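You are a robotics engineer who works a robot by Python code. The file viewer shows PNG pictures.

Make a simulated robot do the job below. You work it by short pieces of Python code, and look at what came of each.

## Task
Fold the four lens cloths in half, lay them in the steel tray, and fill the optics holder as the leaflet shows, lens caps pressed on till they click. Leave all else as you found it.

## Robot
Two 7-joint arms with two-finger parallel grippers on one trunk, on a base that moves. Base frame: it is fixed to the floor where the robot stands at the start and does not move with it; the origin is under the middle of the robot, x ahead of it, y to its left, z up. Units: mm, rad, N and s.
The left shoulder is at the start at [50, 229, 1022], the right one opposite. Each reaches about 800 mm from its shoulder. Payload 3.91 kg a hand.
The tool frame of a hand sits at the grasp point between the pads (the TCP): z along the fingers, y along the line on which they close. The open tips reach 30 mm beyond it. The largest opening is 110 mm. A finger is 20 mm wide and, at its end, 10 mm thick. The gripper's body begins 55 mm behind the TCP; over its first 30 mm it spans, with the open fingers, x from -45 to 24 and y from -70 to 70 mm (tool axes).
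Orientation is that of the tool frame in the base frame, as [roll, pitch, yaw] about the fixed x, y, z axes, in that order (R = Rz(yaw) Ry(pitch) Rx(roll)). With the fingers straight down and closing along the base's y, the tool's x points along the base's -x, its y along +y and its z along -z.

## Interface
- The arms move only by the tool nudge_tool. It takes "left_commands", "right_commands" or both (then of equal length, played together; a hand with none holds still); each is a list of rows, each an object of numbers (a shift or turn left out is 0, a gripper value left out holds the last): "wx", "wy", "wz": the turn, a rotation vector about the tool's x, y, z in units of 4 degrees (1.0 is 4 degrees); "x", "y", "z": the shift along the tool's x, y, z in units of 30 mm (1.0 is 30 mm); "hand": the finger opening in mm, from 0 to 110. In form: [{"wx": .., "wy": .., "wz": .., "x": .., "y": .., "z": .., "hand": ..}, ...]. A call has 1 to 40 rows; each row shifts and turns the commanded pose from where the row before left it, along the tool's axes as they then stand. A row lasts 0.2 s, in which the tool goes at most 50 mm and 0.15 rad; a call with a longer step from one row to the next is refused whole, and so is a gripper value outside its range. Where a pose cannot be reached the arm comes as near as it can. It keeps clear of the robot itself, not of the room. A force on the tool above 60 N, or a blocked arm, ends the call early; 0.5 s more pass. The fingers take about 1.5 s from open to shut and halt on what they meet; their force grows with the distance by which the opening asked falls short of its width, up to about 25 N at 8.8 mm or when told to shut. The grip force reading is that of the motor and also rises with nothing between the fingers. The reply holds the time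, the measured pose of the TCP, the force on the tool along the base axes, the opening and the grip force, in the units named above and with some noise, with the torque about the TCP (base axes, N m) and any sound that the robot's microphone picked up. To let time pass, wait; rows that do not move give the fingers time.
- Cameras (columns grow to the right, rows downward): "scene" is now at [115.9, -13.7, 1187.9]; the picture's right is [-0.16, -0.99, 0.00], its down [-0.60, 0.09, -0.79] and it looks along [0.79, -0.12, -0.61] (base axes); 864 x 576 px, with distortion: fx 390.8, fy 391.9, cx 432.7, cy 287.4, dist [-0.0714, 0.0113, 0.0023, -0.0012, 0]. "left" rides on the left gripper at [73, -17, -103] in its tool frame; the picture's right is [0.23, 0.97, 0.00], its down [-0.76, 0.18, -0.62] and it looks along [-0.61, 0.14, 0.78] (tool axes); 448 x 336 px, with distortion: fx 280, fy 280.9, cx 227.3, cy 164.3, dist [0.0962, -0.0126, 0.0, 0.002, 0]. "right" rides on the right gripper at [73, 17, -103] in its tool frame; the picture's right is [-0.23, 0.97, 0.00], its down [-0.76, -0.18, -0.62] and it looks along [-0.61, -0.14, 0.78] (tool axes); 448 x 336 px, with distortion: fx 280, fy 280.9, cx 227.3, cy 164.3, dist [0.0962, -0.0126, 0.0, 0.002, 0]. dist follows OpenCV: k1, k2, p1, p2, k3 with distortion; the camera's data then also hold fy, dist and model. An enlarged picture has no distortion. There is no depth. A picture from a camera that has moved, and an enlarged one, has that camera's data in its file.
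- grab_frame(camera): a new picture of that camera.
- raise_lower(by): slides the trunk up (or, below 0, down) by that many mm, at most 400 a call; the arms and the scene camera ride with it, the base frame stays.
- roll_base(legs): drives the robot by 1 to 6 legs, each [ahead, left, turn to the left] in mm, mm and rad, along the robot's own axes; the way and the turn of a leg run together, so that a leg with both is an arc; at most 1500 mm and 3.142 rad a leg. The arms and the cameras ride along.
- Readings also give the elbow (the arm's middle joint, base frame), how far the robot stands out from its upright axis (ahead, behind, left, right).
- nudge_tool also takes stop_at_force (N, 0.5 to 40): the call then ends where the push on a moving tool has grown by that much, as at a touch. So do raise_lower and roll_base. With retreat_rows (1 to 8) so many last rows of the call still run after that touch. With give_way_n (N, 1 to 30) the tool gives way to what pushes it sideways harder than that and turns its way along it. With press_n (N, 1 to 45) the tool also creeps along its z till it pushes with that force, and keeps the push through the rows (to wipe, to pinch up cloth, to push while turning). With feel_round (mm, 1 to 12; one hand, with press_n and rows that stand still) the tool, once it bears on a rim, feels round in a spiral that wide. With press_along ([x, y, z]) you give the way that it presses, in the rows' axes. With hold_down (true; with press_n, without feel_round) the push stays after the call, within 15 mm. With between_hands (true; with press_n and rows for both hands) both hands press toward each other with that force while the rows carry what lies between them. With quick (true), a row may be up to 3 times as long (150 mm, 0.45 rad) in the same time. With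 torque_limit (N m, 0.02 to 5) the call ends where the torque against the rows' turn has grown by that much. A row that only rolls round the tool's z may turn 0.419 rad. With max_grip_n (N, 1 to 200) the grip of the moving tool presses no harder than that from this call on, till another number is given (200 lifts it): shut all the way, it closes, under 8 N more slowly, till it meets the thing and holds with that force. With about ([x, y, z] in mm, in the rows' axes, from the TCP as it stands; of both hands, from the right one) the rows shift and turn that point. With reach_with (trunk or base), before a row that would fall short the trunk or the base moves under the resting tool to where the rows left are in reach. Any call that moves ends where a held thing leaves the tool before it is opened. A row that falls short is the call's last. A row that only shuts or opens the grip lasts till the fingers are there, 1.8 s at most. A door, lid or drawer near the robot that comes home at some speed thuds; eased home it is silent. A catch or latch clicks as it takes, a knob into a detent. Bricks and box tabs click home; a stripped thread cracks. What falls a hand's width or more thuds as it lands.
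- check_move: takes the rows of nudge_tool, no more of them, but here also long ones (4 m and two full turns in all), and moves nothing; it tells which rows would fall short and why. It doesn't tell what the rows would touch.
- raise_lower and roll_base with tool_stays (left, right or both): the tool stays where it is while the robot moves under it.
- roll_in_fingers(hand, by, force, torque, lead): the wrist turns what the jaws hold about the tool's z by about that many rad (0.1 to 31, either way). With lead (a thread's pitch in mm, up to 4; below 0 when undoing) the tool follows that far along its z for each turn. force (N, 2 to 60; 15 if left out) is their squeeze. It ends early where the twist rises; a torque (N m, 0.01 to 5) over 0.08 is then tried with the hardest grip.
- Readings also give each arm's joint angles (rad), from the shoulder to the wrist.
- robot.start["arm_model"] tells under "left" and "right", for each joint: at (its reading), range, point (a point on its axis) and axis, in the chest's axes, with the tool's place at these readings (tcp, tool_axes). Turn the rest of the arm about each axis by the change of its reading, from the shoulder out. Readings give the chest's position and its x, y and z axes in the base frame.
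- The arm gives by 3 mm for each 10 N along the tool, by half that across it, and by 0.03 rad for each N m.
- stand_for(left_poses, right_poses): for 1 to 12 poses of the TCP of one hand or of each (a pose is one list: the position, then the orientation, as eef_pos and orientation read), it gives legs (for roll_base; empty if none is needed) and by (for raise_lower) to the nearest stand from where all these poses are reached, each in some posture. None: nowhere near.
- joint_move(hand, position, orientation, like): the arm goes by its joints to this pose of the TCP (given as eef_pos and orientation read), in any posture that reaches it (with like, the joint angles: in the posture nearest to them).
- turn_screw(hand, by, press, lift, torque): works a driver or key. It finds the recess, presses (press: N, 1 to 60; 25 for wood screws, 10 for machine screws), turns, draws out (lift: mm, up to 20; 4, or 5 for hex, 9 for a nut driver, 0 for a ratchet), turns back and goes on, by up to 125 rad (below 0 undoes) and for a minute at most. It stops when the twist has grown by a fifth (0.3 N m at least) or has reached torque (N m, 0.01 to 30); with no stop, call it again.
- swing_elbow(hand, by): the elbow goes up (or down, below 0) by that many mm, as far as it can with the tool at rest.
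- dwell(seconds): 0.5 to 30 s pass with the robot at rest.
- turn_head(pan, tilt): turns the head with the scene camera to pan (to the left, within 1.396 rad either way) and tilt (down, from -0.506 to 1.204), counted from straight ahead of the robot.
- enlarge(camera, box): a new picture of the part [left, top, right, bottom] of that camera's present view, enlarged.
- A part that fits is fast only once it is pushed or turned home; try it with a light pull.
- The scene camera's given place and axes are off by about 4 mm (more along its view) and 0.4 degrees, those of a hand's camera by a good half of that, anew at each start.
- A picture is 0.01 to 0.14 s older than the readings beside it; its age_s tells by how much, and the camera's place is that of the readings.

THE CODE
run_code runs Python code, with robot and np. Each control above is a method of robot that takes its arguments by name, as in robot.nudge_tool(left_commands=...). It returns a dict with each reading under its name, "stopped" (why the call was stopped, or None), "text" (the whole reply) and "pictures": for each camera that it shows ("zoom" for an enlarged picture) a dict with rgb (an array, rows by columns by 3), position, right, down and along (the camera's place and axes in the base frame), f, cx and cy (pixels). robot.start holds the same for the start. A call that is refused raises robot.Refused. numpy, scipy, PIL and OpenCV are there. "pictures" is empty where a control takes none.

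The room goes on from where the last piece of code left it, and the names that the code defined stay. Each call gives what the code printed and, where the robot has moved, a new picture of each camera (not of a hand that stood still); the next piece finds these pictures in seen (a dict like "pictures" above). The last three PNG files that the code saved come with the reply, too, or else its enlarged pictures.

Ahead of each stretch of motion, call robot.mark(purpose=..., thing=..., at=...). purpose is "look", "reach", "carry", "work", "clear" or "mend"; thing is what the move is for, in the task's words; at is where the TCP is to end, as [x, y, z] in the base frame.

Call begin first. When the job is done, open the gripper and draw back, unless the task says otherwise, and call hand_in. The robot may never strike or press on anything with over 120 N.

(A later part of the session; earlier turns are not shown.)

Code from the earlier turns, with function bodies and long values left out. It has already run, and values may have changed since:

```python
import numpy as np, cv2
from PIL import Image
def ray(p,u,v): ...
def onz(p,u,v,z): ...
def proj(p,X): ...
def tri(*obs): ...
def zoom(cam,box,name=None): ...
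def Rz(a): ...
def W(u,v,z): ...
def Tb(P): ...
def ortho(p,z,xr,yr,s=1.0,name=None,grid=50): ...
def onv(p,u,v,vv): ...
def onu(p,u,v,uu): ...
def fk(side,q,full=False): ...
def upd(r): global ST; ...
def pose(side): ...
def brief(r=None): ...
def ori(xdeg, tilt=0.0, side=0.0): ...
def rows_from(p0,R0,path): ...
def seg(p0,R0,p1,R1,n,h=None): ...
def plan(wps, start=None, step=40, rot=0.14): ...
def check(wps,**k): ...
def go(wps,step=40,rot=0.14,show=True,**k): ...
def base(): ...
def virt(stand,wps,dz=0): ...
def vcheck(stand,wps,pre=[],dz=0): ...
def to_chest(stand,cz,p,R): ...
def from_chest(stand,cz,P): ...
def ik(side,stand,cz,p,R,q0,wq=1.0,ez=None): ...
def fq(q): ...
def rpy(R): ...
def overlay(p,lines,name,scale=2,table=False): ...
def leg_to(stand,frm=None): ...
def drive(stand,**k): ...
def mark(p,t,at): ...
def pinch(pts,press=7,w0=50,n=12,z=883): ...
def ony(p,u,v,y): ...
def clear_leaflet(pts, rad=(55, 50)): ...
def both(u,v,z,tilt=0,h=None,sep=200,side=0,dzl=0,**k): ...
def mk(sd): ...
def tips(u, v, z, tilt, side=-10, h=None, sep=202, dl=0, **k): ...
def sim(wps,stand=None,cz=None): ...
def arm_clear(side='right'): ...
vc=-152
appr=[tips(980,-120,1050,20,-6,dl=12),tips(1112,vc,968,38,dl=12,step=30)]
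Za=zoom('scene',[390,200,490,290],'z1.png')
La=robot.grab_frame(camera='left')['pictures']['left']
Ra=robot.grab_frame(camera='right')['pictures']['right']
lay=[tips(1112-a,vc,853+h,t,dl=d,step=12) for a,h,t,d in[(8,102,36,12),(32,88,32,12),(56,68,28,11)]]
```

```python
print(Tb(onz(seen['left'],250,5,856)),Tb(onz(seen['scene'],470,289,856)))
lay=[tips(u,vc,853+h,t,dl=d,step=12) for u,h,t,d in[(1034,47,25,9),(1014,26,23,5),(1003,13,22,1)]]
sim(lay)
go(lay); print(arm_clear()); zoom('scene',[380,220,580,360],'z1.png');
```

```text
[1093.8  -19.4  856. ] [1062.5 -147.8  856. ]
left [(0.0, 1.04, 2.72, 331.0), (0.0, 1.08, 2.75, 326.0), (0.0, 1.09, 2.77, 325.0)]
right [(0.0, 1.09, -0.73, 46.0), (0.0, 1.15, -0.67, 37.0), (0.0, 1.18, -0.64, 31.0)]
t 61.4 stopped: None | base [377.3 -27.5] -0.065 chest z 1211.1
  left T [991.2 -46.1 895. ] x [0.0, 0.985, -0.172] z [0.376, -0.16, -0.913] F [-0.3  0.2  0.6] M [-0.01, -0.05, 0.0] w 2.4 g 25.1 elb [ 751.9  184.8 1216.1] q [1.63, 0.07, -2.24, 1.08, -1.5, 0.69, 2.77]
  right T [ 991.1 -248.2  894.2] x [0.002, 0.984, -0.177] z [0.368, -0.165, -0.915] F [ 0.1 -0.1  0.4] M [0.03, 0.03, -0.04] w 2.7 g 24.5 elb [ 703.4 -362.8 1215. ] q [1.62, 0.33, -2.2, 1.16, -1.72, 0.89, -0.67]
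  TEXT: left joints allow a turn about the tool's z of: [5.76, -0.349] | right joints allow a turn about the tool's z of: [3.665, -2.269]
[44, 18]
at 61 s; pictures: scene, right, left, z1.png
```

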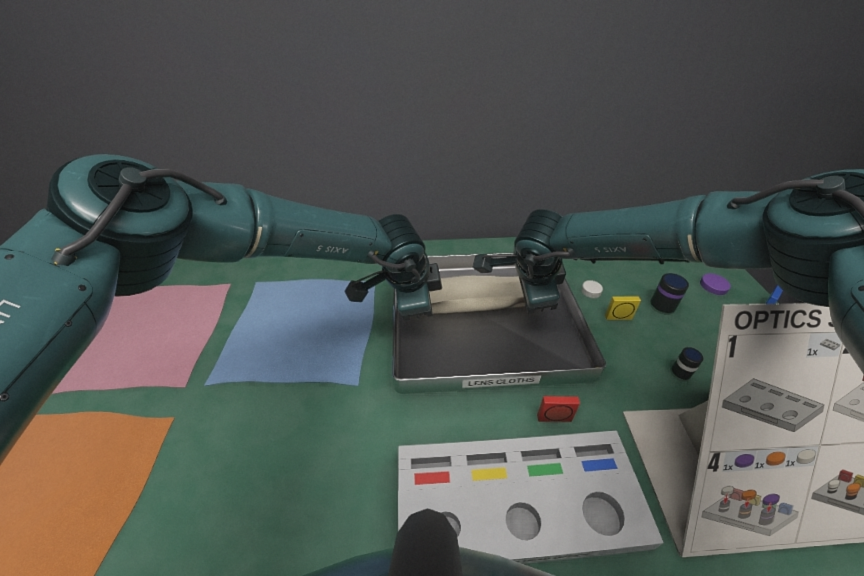

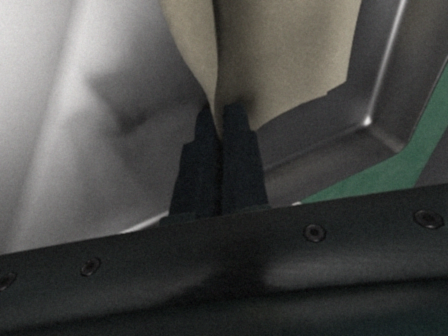

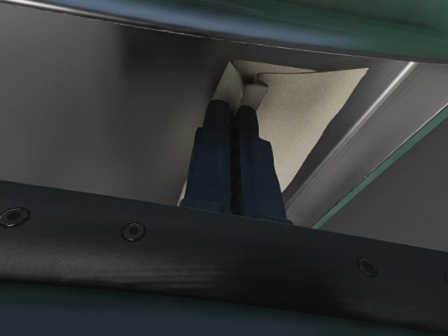

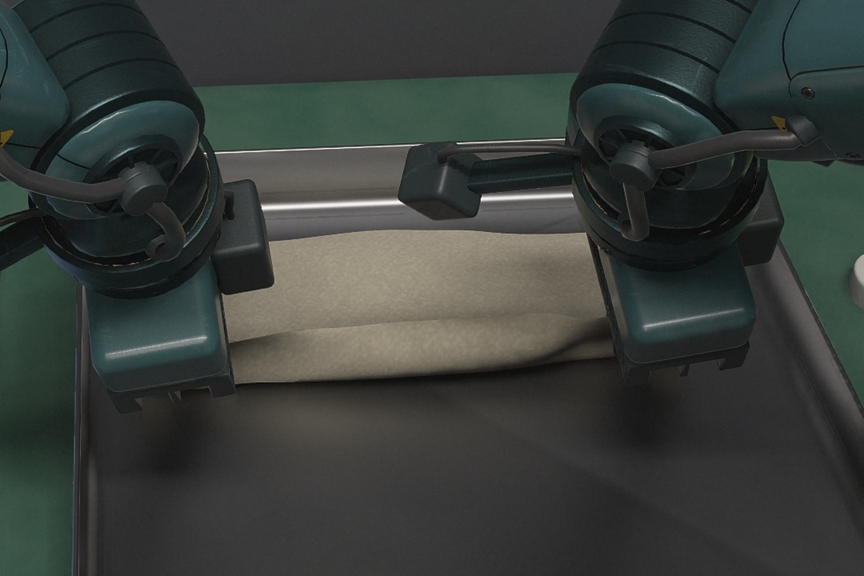

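```python
rel=[tips(1003,vc,868,22,h=20,n=3),tips(985,vc,869,16,h=26,step=8),tips(962,vc,876,9,h=26,step=10),tips(945,vc,925,4,-7,h=40,step=20),tips(900,vc+40,1030,0,0,h=50,step=35)]
sim(rel); c=check(rel)
if 'every row' in c['text']:
    mark('clear','cream lens cloth',rel[-1]['right'][0]); go(rel); print(arm_clear())
    zoom('scene',[380,220,620,400],'z1.png')
```

```text
left [(0.0, 1.09, 2.77, 325.0), (0.0, 1.08, 2.65, 327.0), (0.0, 1.09, 2.55, 328.0), (0.0, 1.11, 2.53, 320.0), (0.0, 1.33, 2.6, 338.0)]
right [(0.0, 1.18, -0.65, 18.0), (0.0, 1.17, -0.73, 21.0), (0.0, 1.17, -0.8, 27.0), (0.0, 1.22, -0.87, 54.0), (0.0, 1.4, -0.81, 114.0)]
15 rows: every row is in reach
t 64.9 stopped: None | base [377.3 -27.5] -0.065 chest z 1210.9
  left T [ 900.5  -11.3 1060.1] x [0.002, 1.0, -0.002] z [-0.006, -0.002, -1.0] F [ 0.7  0.1 -0.2] M [-0.02, 0.1, -0.01] w 50.5 g 0.1 elb [ 732.8  229.7 1313. ] q [1.94, 0.22, -2.03, 1.32, -1.11, 1.33, 2.59]
  right T [ 899.2 -213.9 1059.8] x [-0.005, 1.0, 0.0] z [0.004, 0.0, -1.0] F [ 0.5 -0.5  0.3] M [0.06, 0.08, -0.01] w 49.7 g 0.1 elb [ 670.8 -404.7 1297.8] q [1.91, 0.48, -1.98, 1.41, -1.23, 1.39, -0.81]
  TEXT: left joints allow a turn about the tool's z of: [5.585, -0.698] | right joints allow a turn about the tool's z of: [4.014, -2.094]
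[133, 115]
at 65 s; pictures: scene, right, left, z1.png
```

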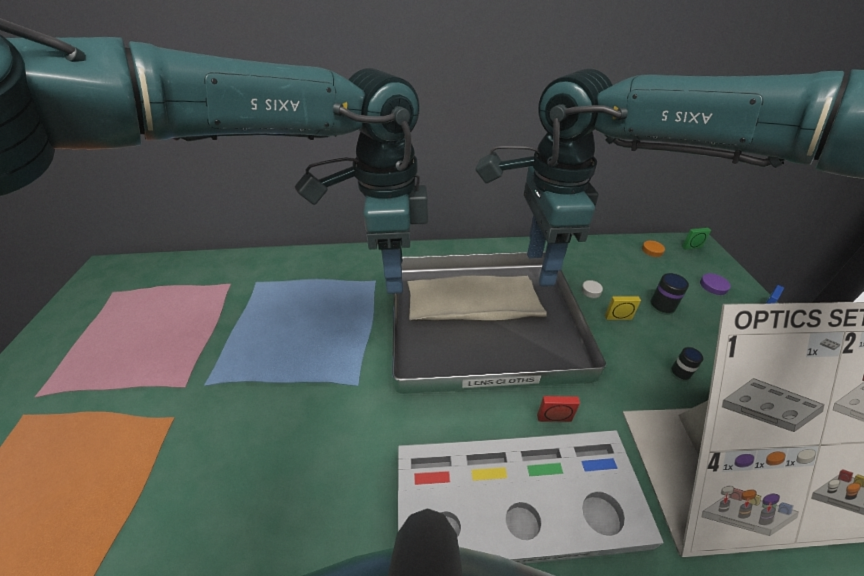

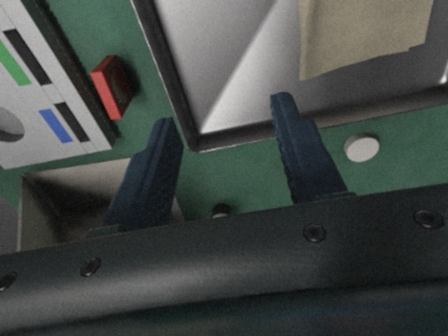

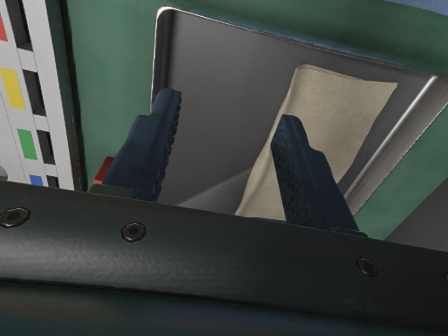

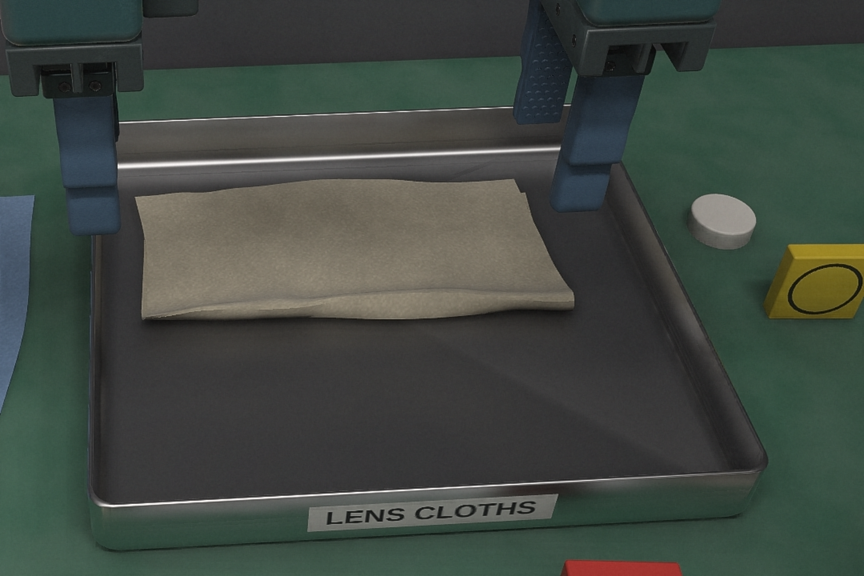

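```python
Za=zoom('scene',[395,255,565,345],'z1.png')
ortho(Za,857,(900,1140),(-330,10),2.5,'a.png')
zoom('left',[230,40,430,190],'z2.png');
```

```text
at 65 s; pictures: z1.png, a.png, z2.png
```

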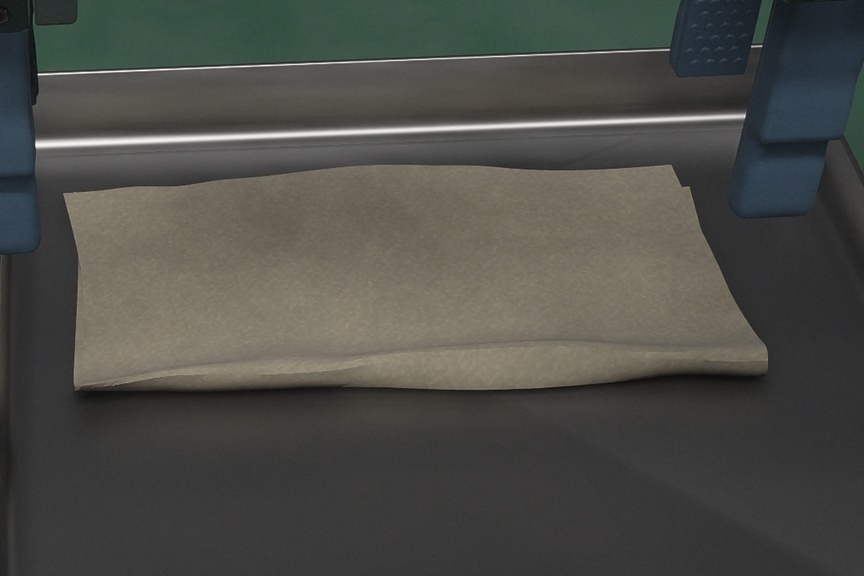

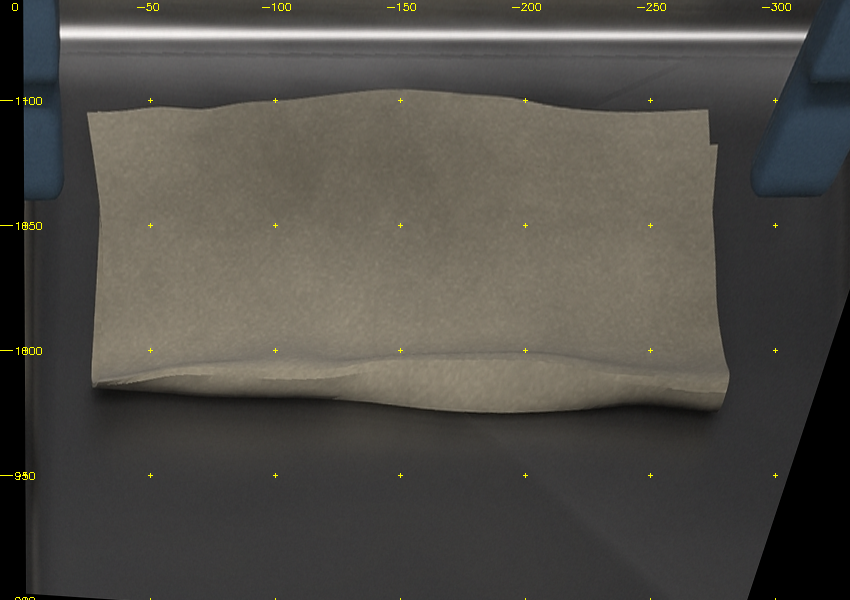

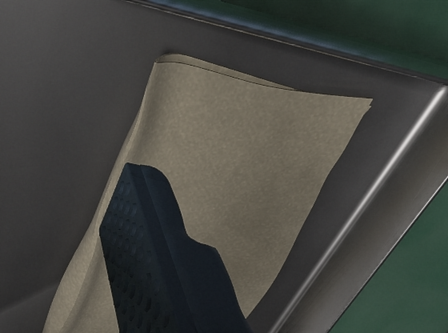

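```python
mark('reach','orange lens cloth',(740,365,1060))
drive((215,467,0));
ortho(seen['scene'],851,(520,1160),(0,700),1.2,'a.png');
```

```text
t 69.9 stopped: None | base [216.3 476.4] -0.0 chest z 1211.1
  left T [ 738.3  527.7 1059.7] x [-0.063, 0.998, -0.002] z [-0.005, -0.002, -1.0] F [ 0.   0.  -0.1] M [-0.0, 0.01, 0.0] w 50.5 g 0.1 elb [ 555.4  757.3 1313.2] q [1.94, 0.22, -2.03, 1.32, -1.11, 1.33, 2.59]
  right T [ 750.5  325.3 1059.3] x [-0.072, 0.997, -0.0] z [0.002, 0.0, -1.0] F [ 0.  -0.3  0.1] M [0.03, 0.02, -0.01] w 49.7 g 0.0 elb [ 535.6  120.7 1297.2] q [1.91, 0.48, -1.98, 1.4, -1.23, 1.39, -0.82]
at 70 s; pictures: scene, right, left, a.png
```

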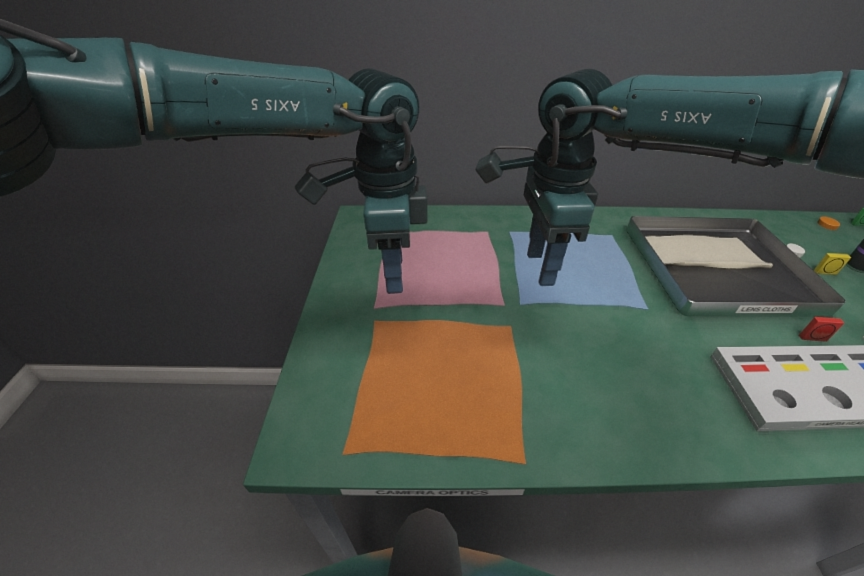

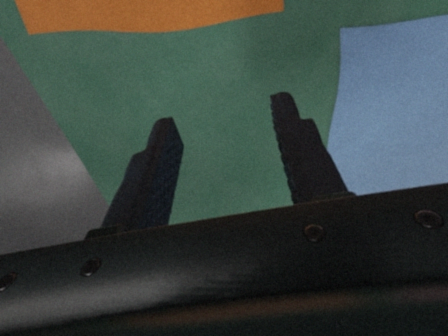

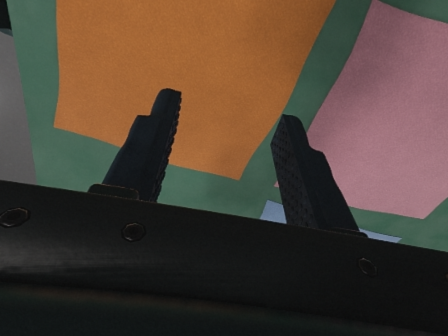

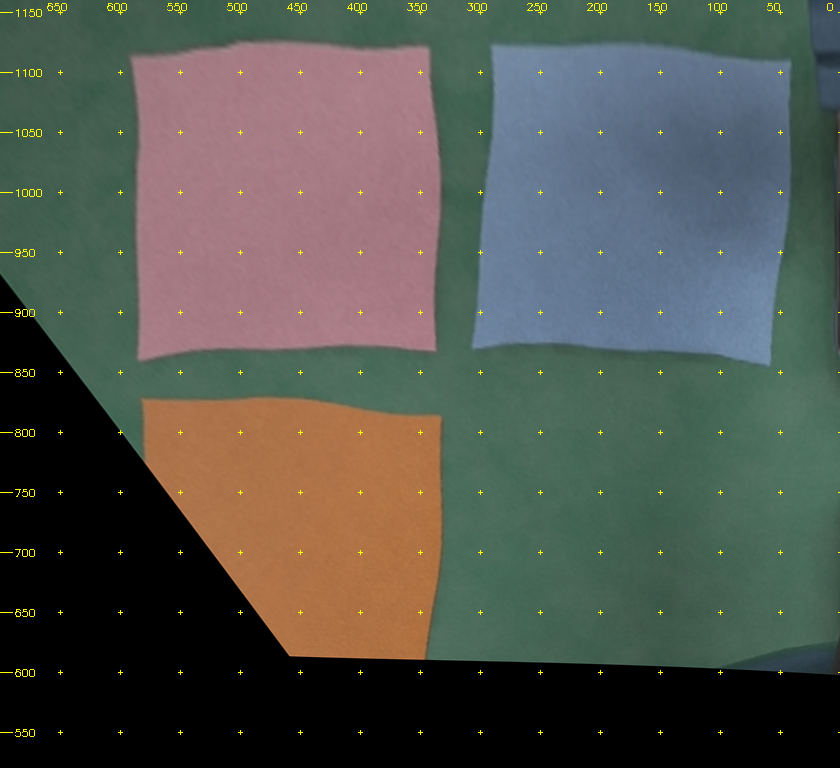

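```python
S5=seen['scene']
for uv in [(343,454),(374,321),(526,464),(511,326)]: print('scene',Tb(onz(S5,*uv,851)))
for uv in [(27,34),(283,11)]: print('right',Tb(onz(seen['right'],*uv,851)))
for uv in [(54,127),(240,180)]: print('left',Tb(onz(seen['left'],*uv,851)))
ortho(S5,851,(500,1160),(0,760),1.1,'a.png')
print('table leg/left end',Tb(onz(S5,245,486,850)),Tb(onz(S5,340,206,850)))
```

```text
scene [576.6 599.2 851. ]
scene [827.6 583.6 851. ]
scene [561.7 350.7 851. ]
scene [814.3 333.7 851. ]
right [551.6 350.3 851. ]
right [806.7 333.7 851. ]
left [561.1 356.3 851. ]
left [813.  339.8 851. ]
table leg/left end [531.7 721.4 850. ] [1249.8  721.7  850. ]
at 70 s; pictures: a.png
```

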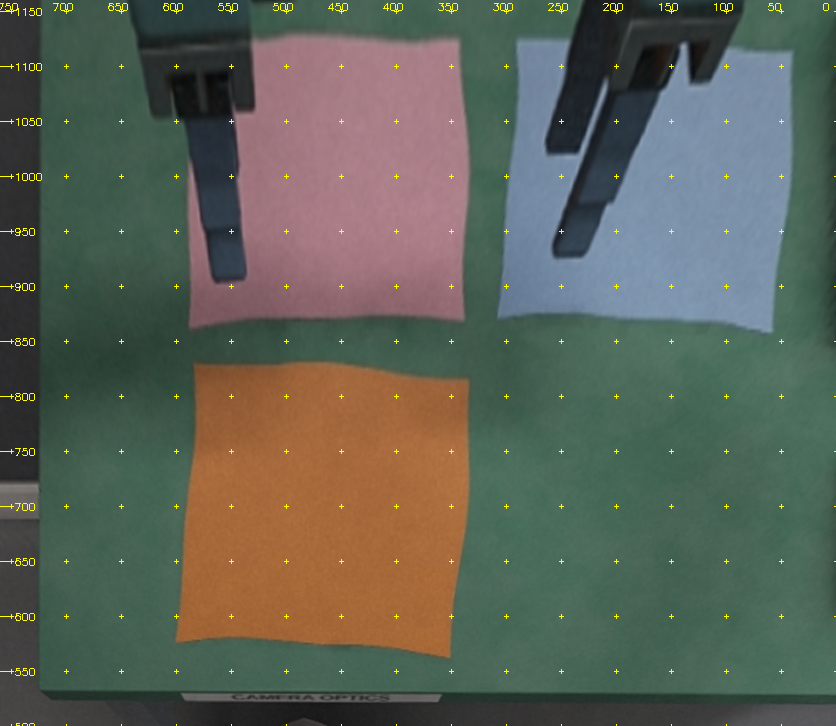

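```python
def pp(lp,rp,z,yaw,h=None,tilt=0,side=(0,0),**k):
    return dict(left=((*lp,z),ori(yaw,tilt,side[0]),h),right=((*rp,z),ori(yaw,tilt,side[1]),h),**k)
lp,rp,yaw=(701.5,565),(688,362),86.8
wp=[pp(lp,rp,940,yaw,54),pp(lp,rp,895,yaw,54,step=23),pp(lp,rp,885,yaw,54,step=10)]
c=check(wp)
if 'every row' in c['text']:
    mark('reach','orange lens cloth',(*rp,885)); go(wp)
    mark('work','pinch the orange lens cloth',(*rp,880))
    still=[dict(x=0.0)]*6
    r=upd(robot.nudge_tool(left_commands=still,right_commands=still,press_n=8)); brief()
```

```text
7 rows: every row is in reach
t 71.7 stopped: None | base [216.2 476.6] -0.0 chest z 1211.5
  left T [700.9 565.8 885.2] x [0.054, 0.999, 0.0] z [0.002, -0.0, -1.0] F [ 0.3 -0.3  0.1] M [0.03, 0.05, 0.0] w 54.3 g 0.1 elb [ 566.1  781.9 1233.9] q [1.69, 0.3, -2.2, 1.48, -1.38, 1.0, 2.61]
  right T [687.3 362.7 885.2] x [0.052, 0.999, -0.003] z [0.001, -0.003, -1.0] F [ 0.2 -0.2  0.3] M [0.02, 0.03, -0.01] w 53.7 g 0.0 elb [ 555.5  138.4 1226.2] q [1.66, 0.41, -2.14, 1.58, -1.49, 1.04, -0.4]
  TEXT: left joints allow a turn about the tool's z of: [5.585, -0.524] | right joints allow a turn about the tool's z of: [3.491, -2.618]
t 73.1 stopped: None | base [216.2 476.6] -0.0 chest z 1211.4
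  left T [700.8 565.6 878.4] x [0.056, 0.998, 0.001] z [-0.0, 0.001, -1.0] F [0.  0.4 7.4] M [0.15, 0.17, -0.01] w 54.3 g 0.0 elb [ 567.4  780.3 1228.9] q [1.67, 0.29, -2.2, 1.46, -1.39, 0.99, 2.6]
  right T [687.9 362.5 879.5] x [0.052, 0.999, -0.005] z [-0.001, -0.005, -1.0] F [ 0.1 -1.6  9.2] M [-0.03, 0.3, 0.03] w 53.7 g 0.1 elb [ 556.8  140.9 1221. ] q [1.64, 0.41, -2.14, 1.56, -1.49, 1.04, -0.41]
  TEXT: left joints allow a turn about the tool's z of: [5.585, -0.524] | right joints allow a turn about the tool's z of: [3.491, -2.618]
at 73 s; pictures: scene, right, left
```

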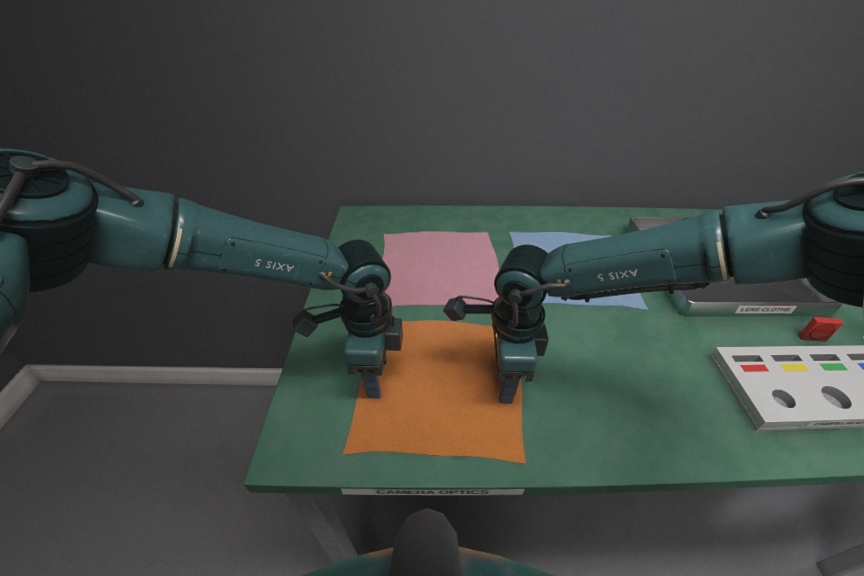

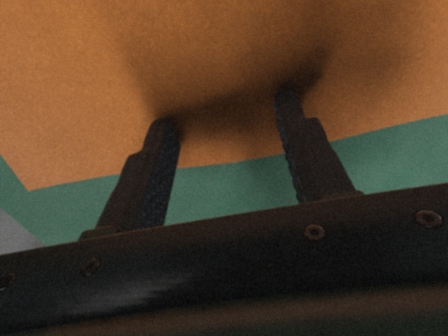

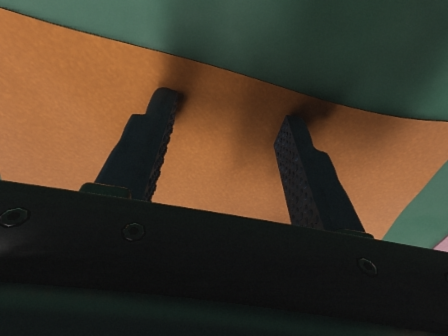

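```python
r=upd(robot.nudge_tool(left_commands=[dict(wx=0.3/4)]+still[:3],right_commands=[dict(wx=0.9/4)]+still[:3],press_n=8)); brief()
```

```text
t 74.1 stopped: None | base [216.2 476.6] -0.0 chest z 1211.3
  left T [701.1 565.5 878.3] x [0.056, 0.998, 0.003] z [-0.005, 0.003, -1.0] F [-1.   1.   7.6] M [0.07, 0.05, 0.03] w 54.3 g 0.0 elb [ 567.5  779.2 1229. ] q [1.67, 0.29, -2.2, 1.46, -1.38, 1.0, 2.6]
  right T [688.2 362.3 879.3] x [0.054, 0.999, -0.004] z [-0.011, -0.003, -1.0] F [-0.7 -0.8  7.3] M [-0.06, 0.09, 0.0] w 53.7 g 0.0 elb [ 557.   140.8 1220. ] q [1.64, 0.41, -2.13, 1.55, -1.48, 1.04, -0.42]
  TEXT: left joints allow a turn about the tool's z of: [5.585, -0.524] | right joints allow a turn about the tool's z of: [3.491, -2.443]
at 74 s; pictures: scene
```

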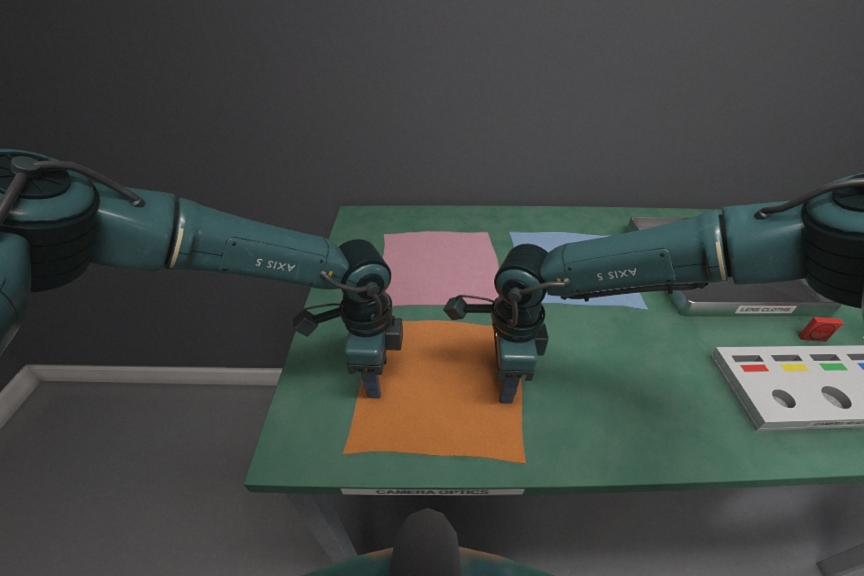

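```python
def shut(sides=('left','right'),w0=54,n=12,press=7):
    rows=[dict(hand=float(h)) for h in np.linspace(w0,0,n+1)[1:]]+[dict(hand=0.0)]
    r=upd(robot.nudge_tool(**{s+'_commands':rows for s in sides},press_n=press)); brief(); return r
r=shut()
zoom('right',[110,30,350,210],'z1.png'); zoom('left',[110,30,350,210],'z2.png')
ortho(r['pictures']['scene'] if r['pictures'] else robot.grab_frame(camera='scene')['pictures']['scene'],851,(520,880),(290,650),2,'a.png');
```

```text
t 77.4 stopped: stopped in row 7 (left hand): the held thing left the tool; the commanded pose is now the measured one | base [216.2 476.6] -0.0 chest z 1211.1
  left T [702.  564.9 878.4] x [0.056, 0.998, 0.003] z [-0.01, 0.004, -1.0] F [-1.6  0.2  2.1] M [0.06, 0.04, 0.02] w 21.6 g 0.2 elb [ 567.4  779.2 1227.8] q [1.67, 0.29, -2.19, 1.45, -1.38, 1.0, 2.59]
  right T [688.6 362.4 879.6] x [0.052, 0.999, 0.002] z [-0.017, 0.003, -1.0] F [-0.8  0.1  2.4] M [-0.02, 0.03, -0.01] w 22.1 g 0.3 elb [ 556.2  139.6 1218.9] q [1.64, 0.41, -2.13, 1.55, -1.47, 1.05, -0.43]
  TEXT: left joints allow a turn about the tool's z of: [5.585, -0.524] | right joints allow a turn about the tool's z of: [3.491, -2.443] | stopped in row 7 (left hand): the held thing left the tool; the commanded pose is now the measured one
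at 77 s; pictures: scene, right, left, z1.png, z2.png, a.png
```

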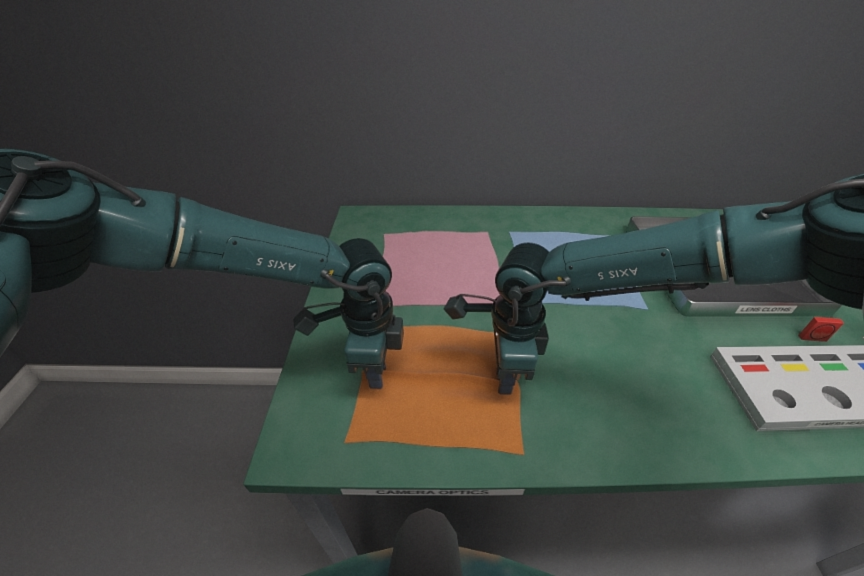

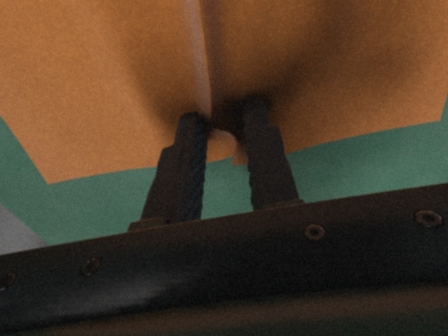

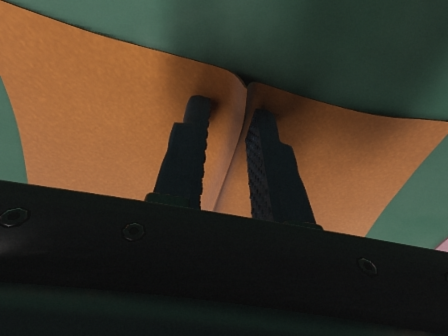

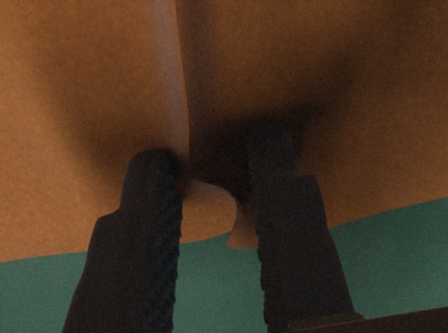

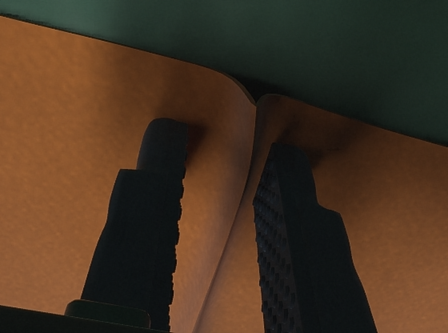

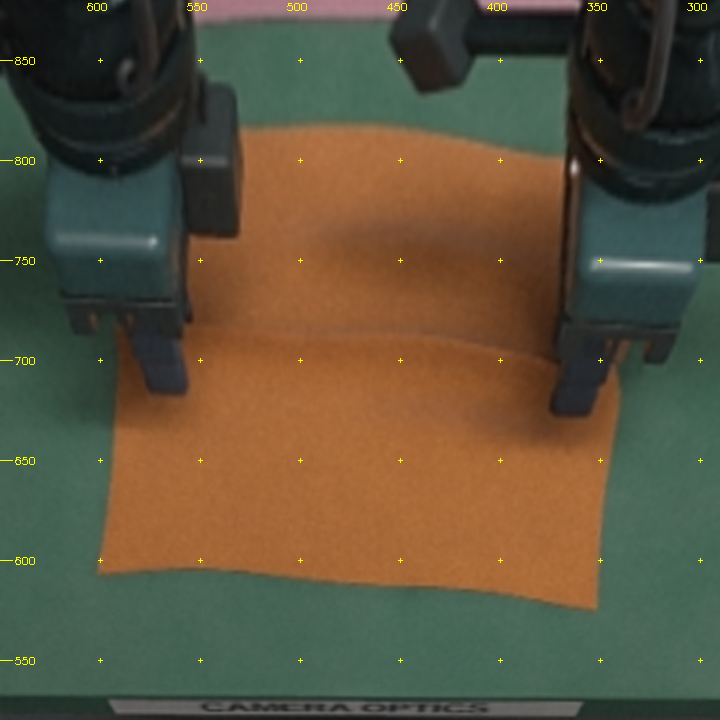

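```python
rows=[dict(x=0.0)]*2+[dict(hand=h) for h in (15.,8.,0.,0.)]
r=upd(robot.nudge_tool(left_commands=rows,right_commands=rows,press_n=5)); brief()
zoom('right',[110,30,350,210],'z1.png'); zoom('left',[110,30,350,210],'z2.png');
```

```text
t 79.3 stopped: None | base [216.2 476.6] -0.0 chest z 1211.4
  left T [703.6 564.6 878.2] x [0.056, 0.998, 0.004] z [-0.005, 0.004, -1.0] F [ 1.1 -0.   4.8] M [0.04, -0.01, -0.01] w 2.7 g 18.3 elb [ 567.7  778.  1228. ] q [1.66, 0.29, -2.19, 1.45, -1.38, 1.0, 2.59]
  right T [688.3 363.  879.5] x [0.049, 0.999, 0.002] z [-0.019, 0.003, -1.0] F [-0.6  0.   6.2] M [-0.07, 0.04, 0.02] w 3.5 g 25.5 elb [ 556.2  139.6 1218.9] q [1.63, 0.41, -2.13, 1.55, -1.47, 1.05, -0.43]
  TEXT: left joints allow a turn about the tool's z of: [5.585, -0.524] | right joints allow a turn about the tool's z of: [3.491, -2.443]
at 79 s; pictures: scene, right, left, z1.png, z2.png
```

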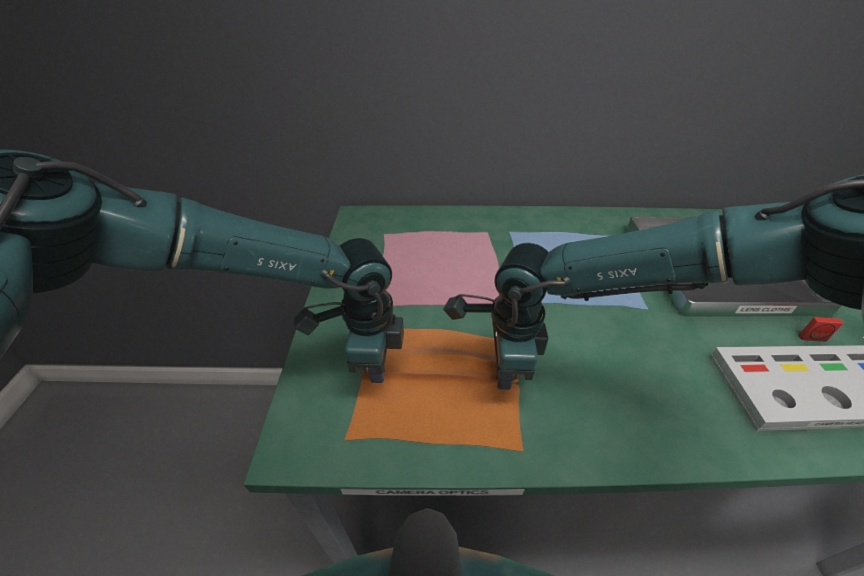

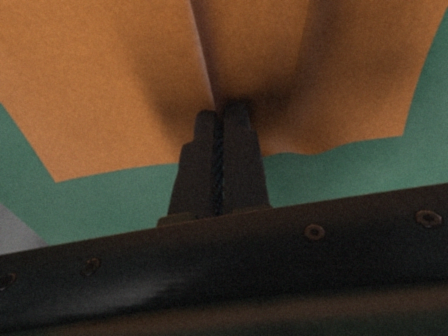

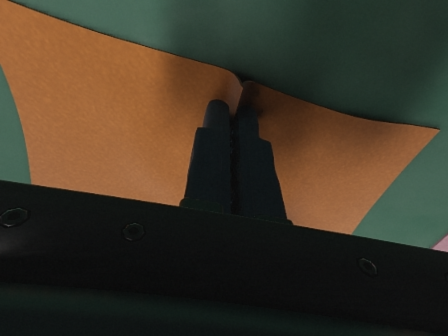

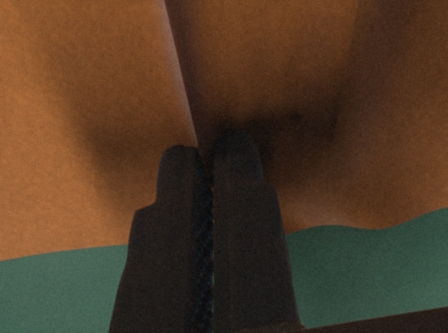

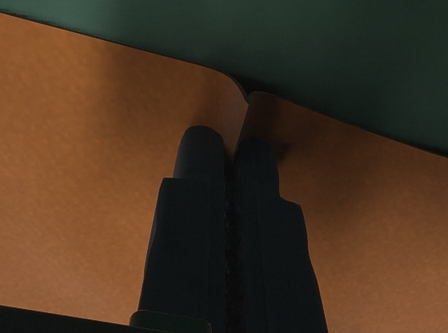

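```python
print(Tb(onz(seen['right'],56,182,851)),Tb(onz(seen['right'],403,135,851)),Tb(onz(seen['left'],440,129,851)))
mark('work','fold the orange lens cloth in half',(688,361,1075))
go([pp((703,565),(688,362.5),925,86.8,step=15),pp((697,567),(695,361),1085,89.5,step=24)]);
Zc=zoom('scene',[300,230,570,380],'z1.png'); zoom('left',[170,0,300,120],'z2.png');
```

```text
[571.6 349.  851. ] [775.1 329.5 851. ] [811.  579.6 851. ]
t 82.0 stopped: None | base [216.2 476.6] -0.0 chest z 1211.4
  left T [ 695.   566.5 1082.6] x [0.012, 1.0, -0.007] z [-0.006, -0.007, -1.0] F [-0.1 -3.8 -0.4] M [-0.11, -0.01, 0.0] w 2.7 g 17.7 elb [ 531.5  812.7 1332.1] q [2.02, 0.41, -2.0, 1.59, -1.14, 1.34, 2.6]
  right T [ 694.3  361.1 1083.7] x [0.011, 1.0, 0.004] z [0.004, 0.004, -1.0] F [-0.1  3.5 -0.1] M [0.18, 0.04, -0.02] w 2.4 g 24.9 elb [ 525.1  114.9 1316.2] q [1.98, 0.5, -1.93, 1.63, -1.22, 1.4, -0.53]
  TEXT: left joints allow a turn about the tool's z of: [5.585, -0.698] | right joints allow a turn about the tool's z of: [3.84, -2.443]
at 82 s; pictures: scene, right, left, z1.png, z2.png
```

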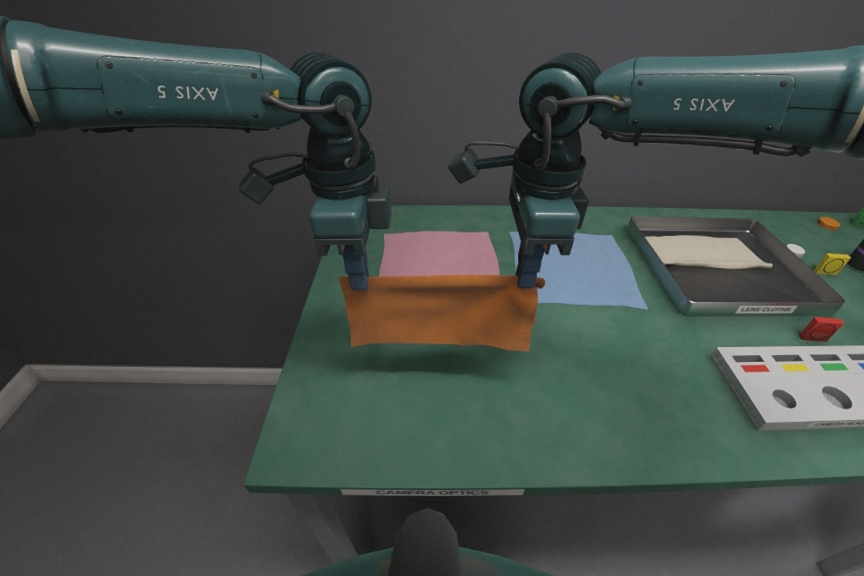

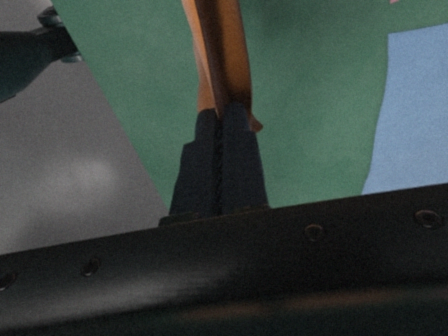

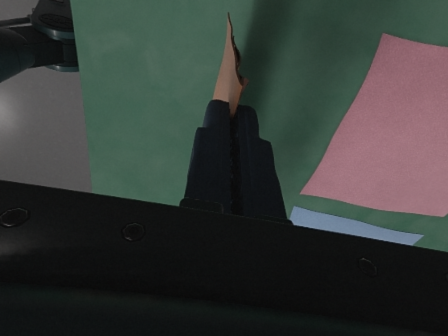

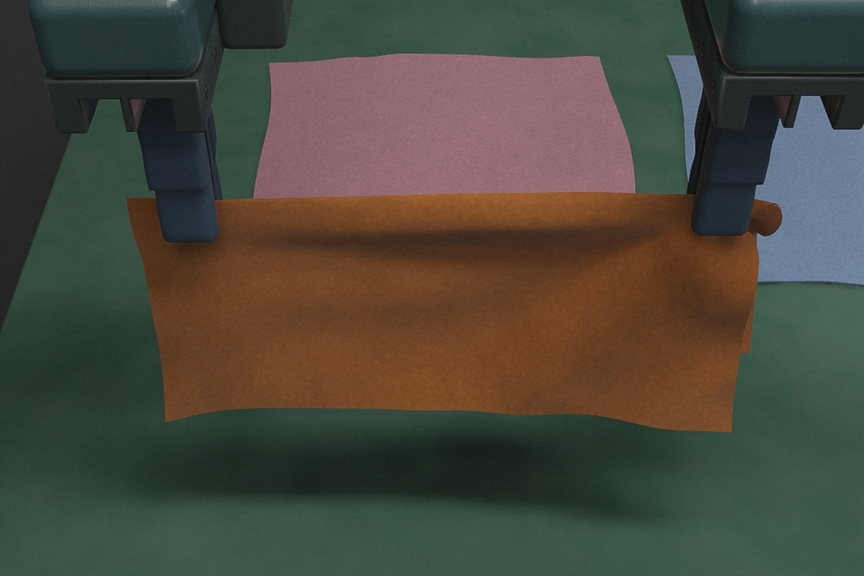

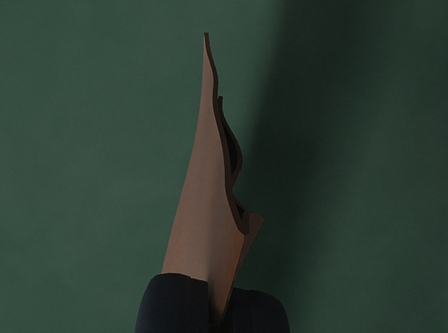

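```python
Zd=zoom('scene',[490,255,570,360],'z1.png'); Zr=zoom('right',[170,60,290,150],'z2.png')
print('near corner',onu(Zc,732,432,692),'far corner',[onu(Zc,751,352,u) for u in(700,715,730)],'knob',onu(Zc,775,218,700),'left near',onu(Zc,166,421,692),'top',onu(Zc,128,198,695),onu(Zc,640,193,695))
X,e=tri((Zc,751,352),(seen['right'],263,128));print(Tb(X),e)
X,e=tri((Zc,780,220),(seen['right'],263,128));print(Tb(X),e)
print(Tb(tri((Zc,166,421),(seen['left'],228,12))[0]))
```

```text
near corner [692.  336.4 930.9] far corner [array([700. , 333.9, 975.4]), array([715. , 328.1, 959.4]), array([730. , 322.2, 943.3])] knob [ 700.   337.9 1052.5] left near [692.  592.7 939.3] top [ 695.   590.  1067.4] [ 695.   393.9 1069.6]
[709.2 319.8 976.3] [14.2, 14.2]
[ 712.9  335.  1037. ] [5.3, 5.3]
[689.3 593.2 941.5]
at 83 s; pictures: z1.png, z2.png
```

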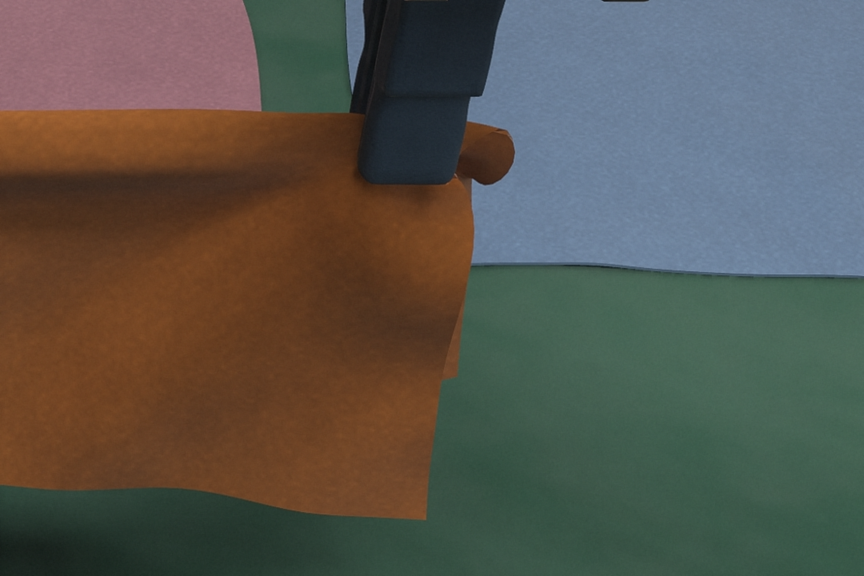

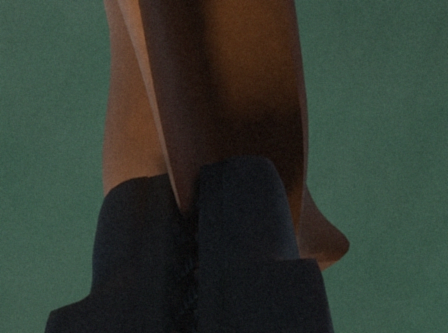

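```python
vc=-152
def laypath(u0,L,z0,uend,sep=203,side=-12,t0=40,t1=19):
    ap=[tips(u0-110,vc+15,z0+L+60,22,side*0.7,sep=sep),tips(u0-22,vc,z0+L+14,t0-3,side,sep=sep,step=30),tips(u0,vc,z0+L+6,t0,side,sep=sep,step=12)]
    D=u0-uend
    ly=[tips(u0-a*D,vc,z0+h,t0+(t1-t0)*b,side,sep=sep,step=14) for a,h,b in[(0.07,L-8,0.1),(0.28,0.78*L,0.35),(0.5,0.6*L,0.58),(0.72,0.41*L,0.78),(0.9,0.23*L,0.93),(1.0,13,1.0)]]
    return ap,ly
ap,ly=laypath(1122,115,856,1003)
for stand,cz in [((377,-10,-0.06),1230),((377,-25,-0.06),1230),((380,-15,-0.08),1211)]:
    print(stand,cz); sim(ap+ly,stand,cz)
```

```text
(377, -10, -0.06) 1230
left [(0.0, 1.13, 2.65, 351.0), (0.0, 0.78, 2.69, 351.0), (0.0, 0.61, 2.62, 356.0), (0.0, 0.62, 2.6, 355.0), (0.0, 0.72, 2.6, 352.0), (0.0, 0.8, 2.6, 348.0), (0.0, 0.87, 2.61, 343.0), (0.0, 0.92, 2.62, 339.0), (0.0, 0.94, 2.63, 337.0)]
right [(0.0, 1.25, -0.81, 117.0), (0.0, 0.96, -0.79, 73.0), (0.0, 0.83, -0.83, 62.0), (0.0, 0.83, -0.83, 57.0), (0.0, 0.9, -0.83, 55.0), (0.0, 0.96, -0.82, 50.0), (0.0, 1.02, -0.79, 42.0), (0.0, 1.07, -0.76, 33.0), (0.0, 1.09, -0.74, 26.0)]
(377, -25, -0.06) 1230
left [(0.0, 1.17, 2.65, 351.0), (0.0, 0.84, 2.71, 351.0), (0.0, 0.68, 2.65, 356.0), (0.0, 0.69, 2.63, 356.0), (0.0, 0.78, 2.61, 352.0), (0.0, 0.85, 2.61, 348.0), (0.0, 0.92, 2.62, 343.0), (0.0, 0.97, 2.62, 339.0), (0.0, 0.99, 2.64, 337.0)]
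right [(0.0, 1.25, -0.79, 118.0), (0.0, 0.95, -0.77, 73.0), (0.0, 0.82, -0.8, 61.0), (0.0, 0.82, -0.81, 56.0), (0.0, 0.89, -0.81, 54.0), (0.0, 0.95, -0.79, 49.0), (0.0, 1.02, -0.76, 42.0), (0.0, 1.06, -0.74, 33.0), (0.0, 1.08, -0.72, 26.0)]
(380, -15, -0.08) 1211
left [(0.0, 1.19, 2.67, 351.0), (0.0, 0.89, 2.75, 351.0), (0.0, 0.75, 2.71, 357.0), (0.0, 0.76, 2.69, 356.0), (0.0, 0.84, 2.67, 352.0), (0.0, 0.92, 2.66, 348.0), (0.0, 0.98, 2.67, 343.0), (0.0, 1.03, 2.68, 339.0), (0.0, 1.05, 2.69, 337.0)]
right [(0.0, 1.24, -0.83, 110.0), (0.0, 0.96, -0.81, 65.0), (0.0, 0.83, -0.85, 53.0), (0.0, 0.84, -0.85, 49.0), (0.0, 0.91, -0.84, 47.0), (0.0, 0.98, -0.82, 42.0), (0.0, 1.04, -0.79, 35.0), (0.0, 1.09, -0.76, 26.0), (0.0, 1.11, -0.74, 19.0)]
at 83 s; pictures: none, as the robot has not moved
```

```python
mark('carry','orange lens cloth to the steel tray',(850,-165,1084))
r=drive((377,-20,-0.06))
Sx=robot.grab_frame(camera='scene')['pictures']['scene']
ortho(Sx,883,(780,1220),(-380,60),1.6,'a.png');
```

```text
t 87.6 stopped: None | base [373.2 -15.3] -0.068 chest z 1211.4
  left T [ 859.1   44.7 1083.4] x [0.075, 0.997, -0.007] z [-0.006, -0.007, -1.0] F [ 0.2 -4.1 -0.5] M [-0.07, 0.05, 0.0] w 2.7 g 17.5 elb [ 711.4  301.3 1331.9] q [2.03, 0.41, -2.0, 1.59, -1.14, 1.34, 2.6]
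  right T [ 844.9 -160.2 1083.7] x [0.073, 0.997, 0.005] z [0.004, 0.005, -1.0] F [0.  3.5 0. ] M [0.15, 0.01, 0.0] w 2.4 g 25.1 elb [ 660.1 -394.2 1316.2] q [1.98, 0.51, -1.93, 1.63, -1.22, 1.4, -0.53]
at 88 s; pictures: scene, right, left, a.png
```

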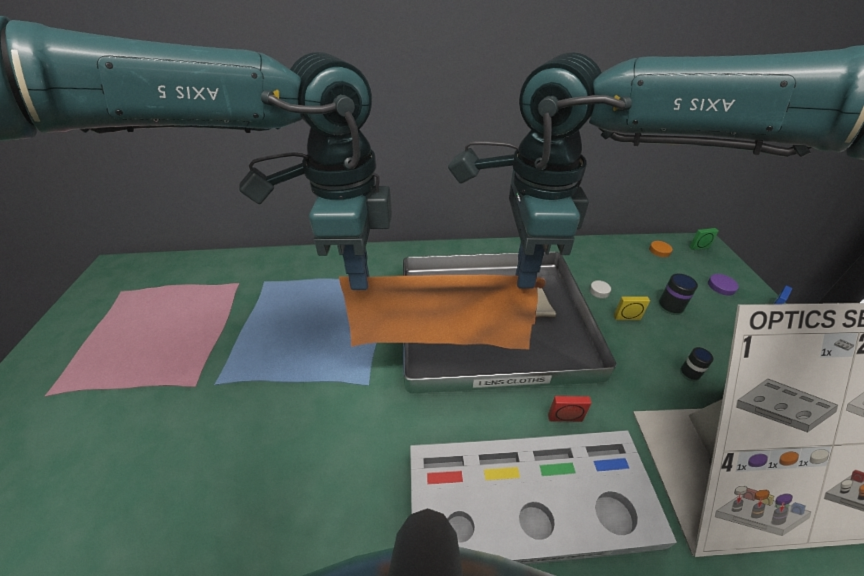

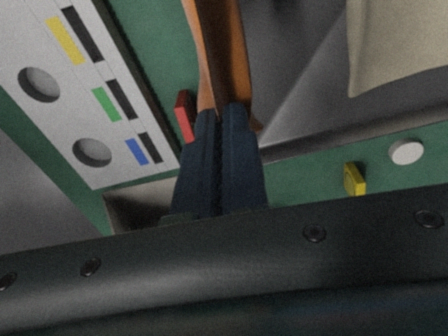

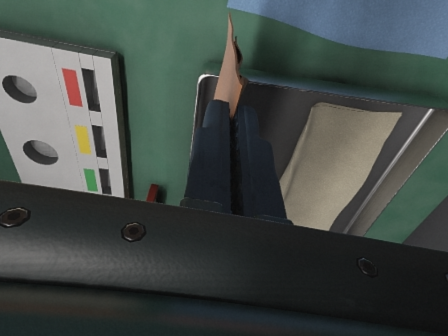

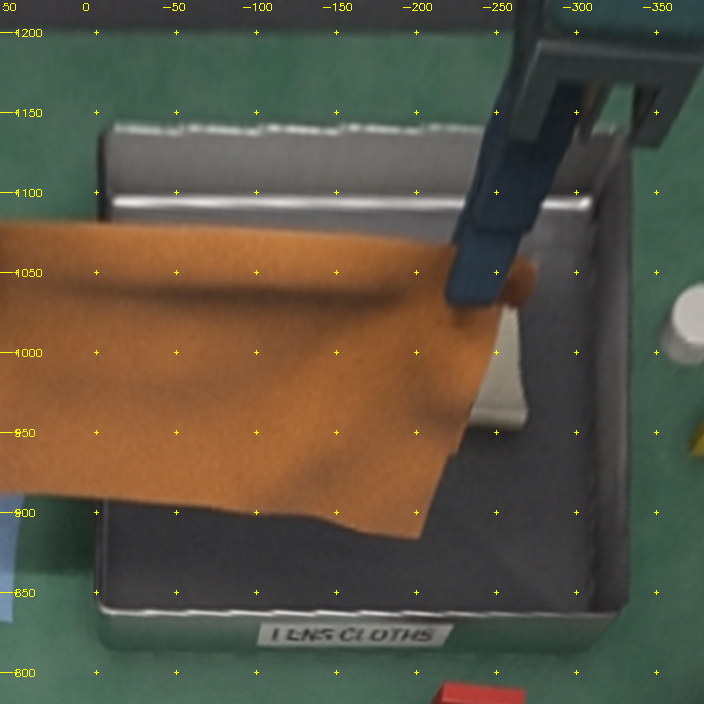

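```python
ap,ly=laypath(1118,120,856,1003,sep=204)
c=check(ap+ly)
if 'every row' in c['text']:
    mark('carry','orange lens cloth into the steel tray',ap[-1]['right'][0])
    go(ap); upd(robot.swing_elbow(hand='right',by=30)); print(arm_clear()); sim(ly)
    zoom('scene',[370,190,600,350],'z1.png')
```

```text
26 rows: every row is in reach
t 91.9 stopped: None | base [373.2 -14.8] -0.068 chest z 1211.1
  left T [1098.5  -45.1 1004.5] x [0.004, 0.978, -0.209] z [0.642, -0.163, -0.749] F [-0.7 -1.1  0.5] M [-0.07, 0.01, -0.06] w 2.4 g 18.1 elb [ 745.6  163.7 1220. ] q [1.63, -0.04, -2.09, 0.69, -1.61, 0.69, 2.65]
  right T [1098.5 -248.8 1004.6] x [-0.002, 0.978, -0.209] z [0.64, -0.16, -0.751] F [-0.1  1.5  0.1] M [0.05, 0.09, -0.01] w 2.4 g 24.7 elb [ 708.4 -326.9 1228. ] q [1.66, 0.26, -2.08, 0.86, -1.82, 0.79, -0.85]
  TEXT: left joints allow a turn about the tool's z of: [5.585, -0.349] | right joints allow a turn about the tool's z of: [4.014, -2.094]
[86, 77]
left [(0.0, 0.71, 2.63, 354.0), (0.0, 0.79, 2.61, 351.0), (0.0, 0.86, 2.61, 347.0), (0.0, 0.92, 2.62, 342.0), (0.0, 0.97, 2.62, 339.0), (0.0, 0.99, 2.64, 337.0)]
right [(0.0, 0.84, -0.84, 73.0), (0.0, 0.9, -0.85, 71.0), (0.0, 0.96, -0.84, 66.0), (0.0, 1.02, -0.81, 59.0), (0.0, 1.06, -0.79, 50.0), (0.0, 1.08, -0.77, 44.0)]
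at 93 s; pictures: scene, right, left, z1.png
```

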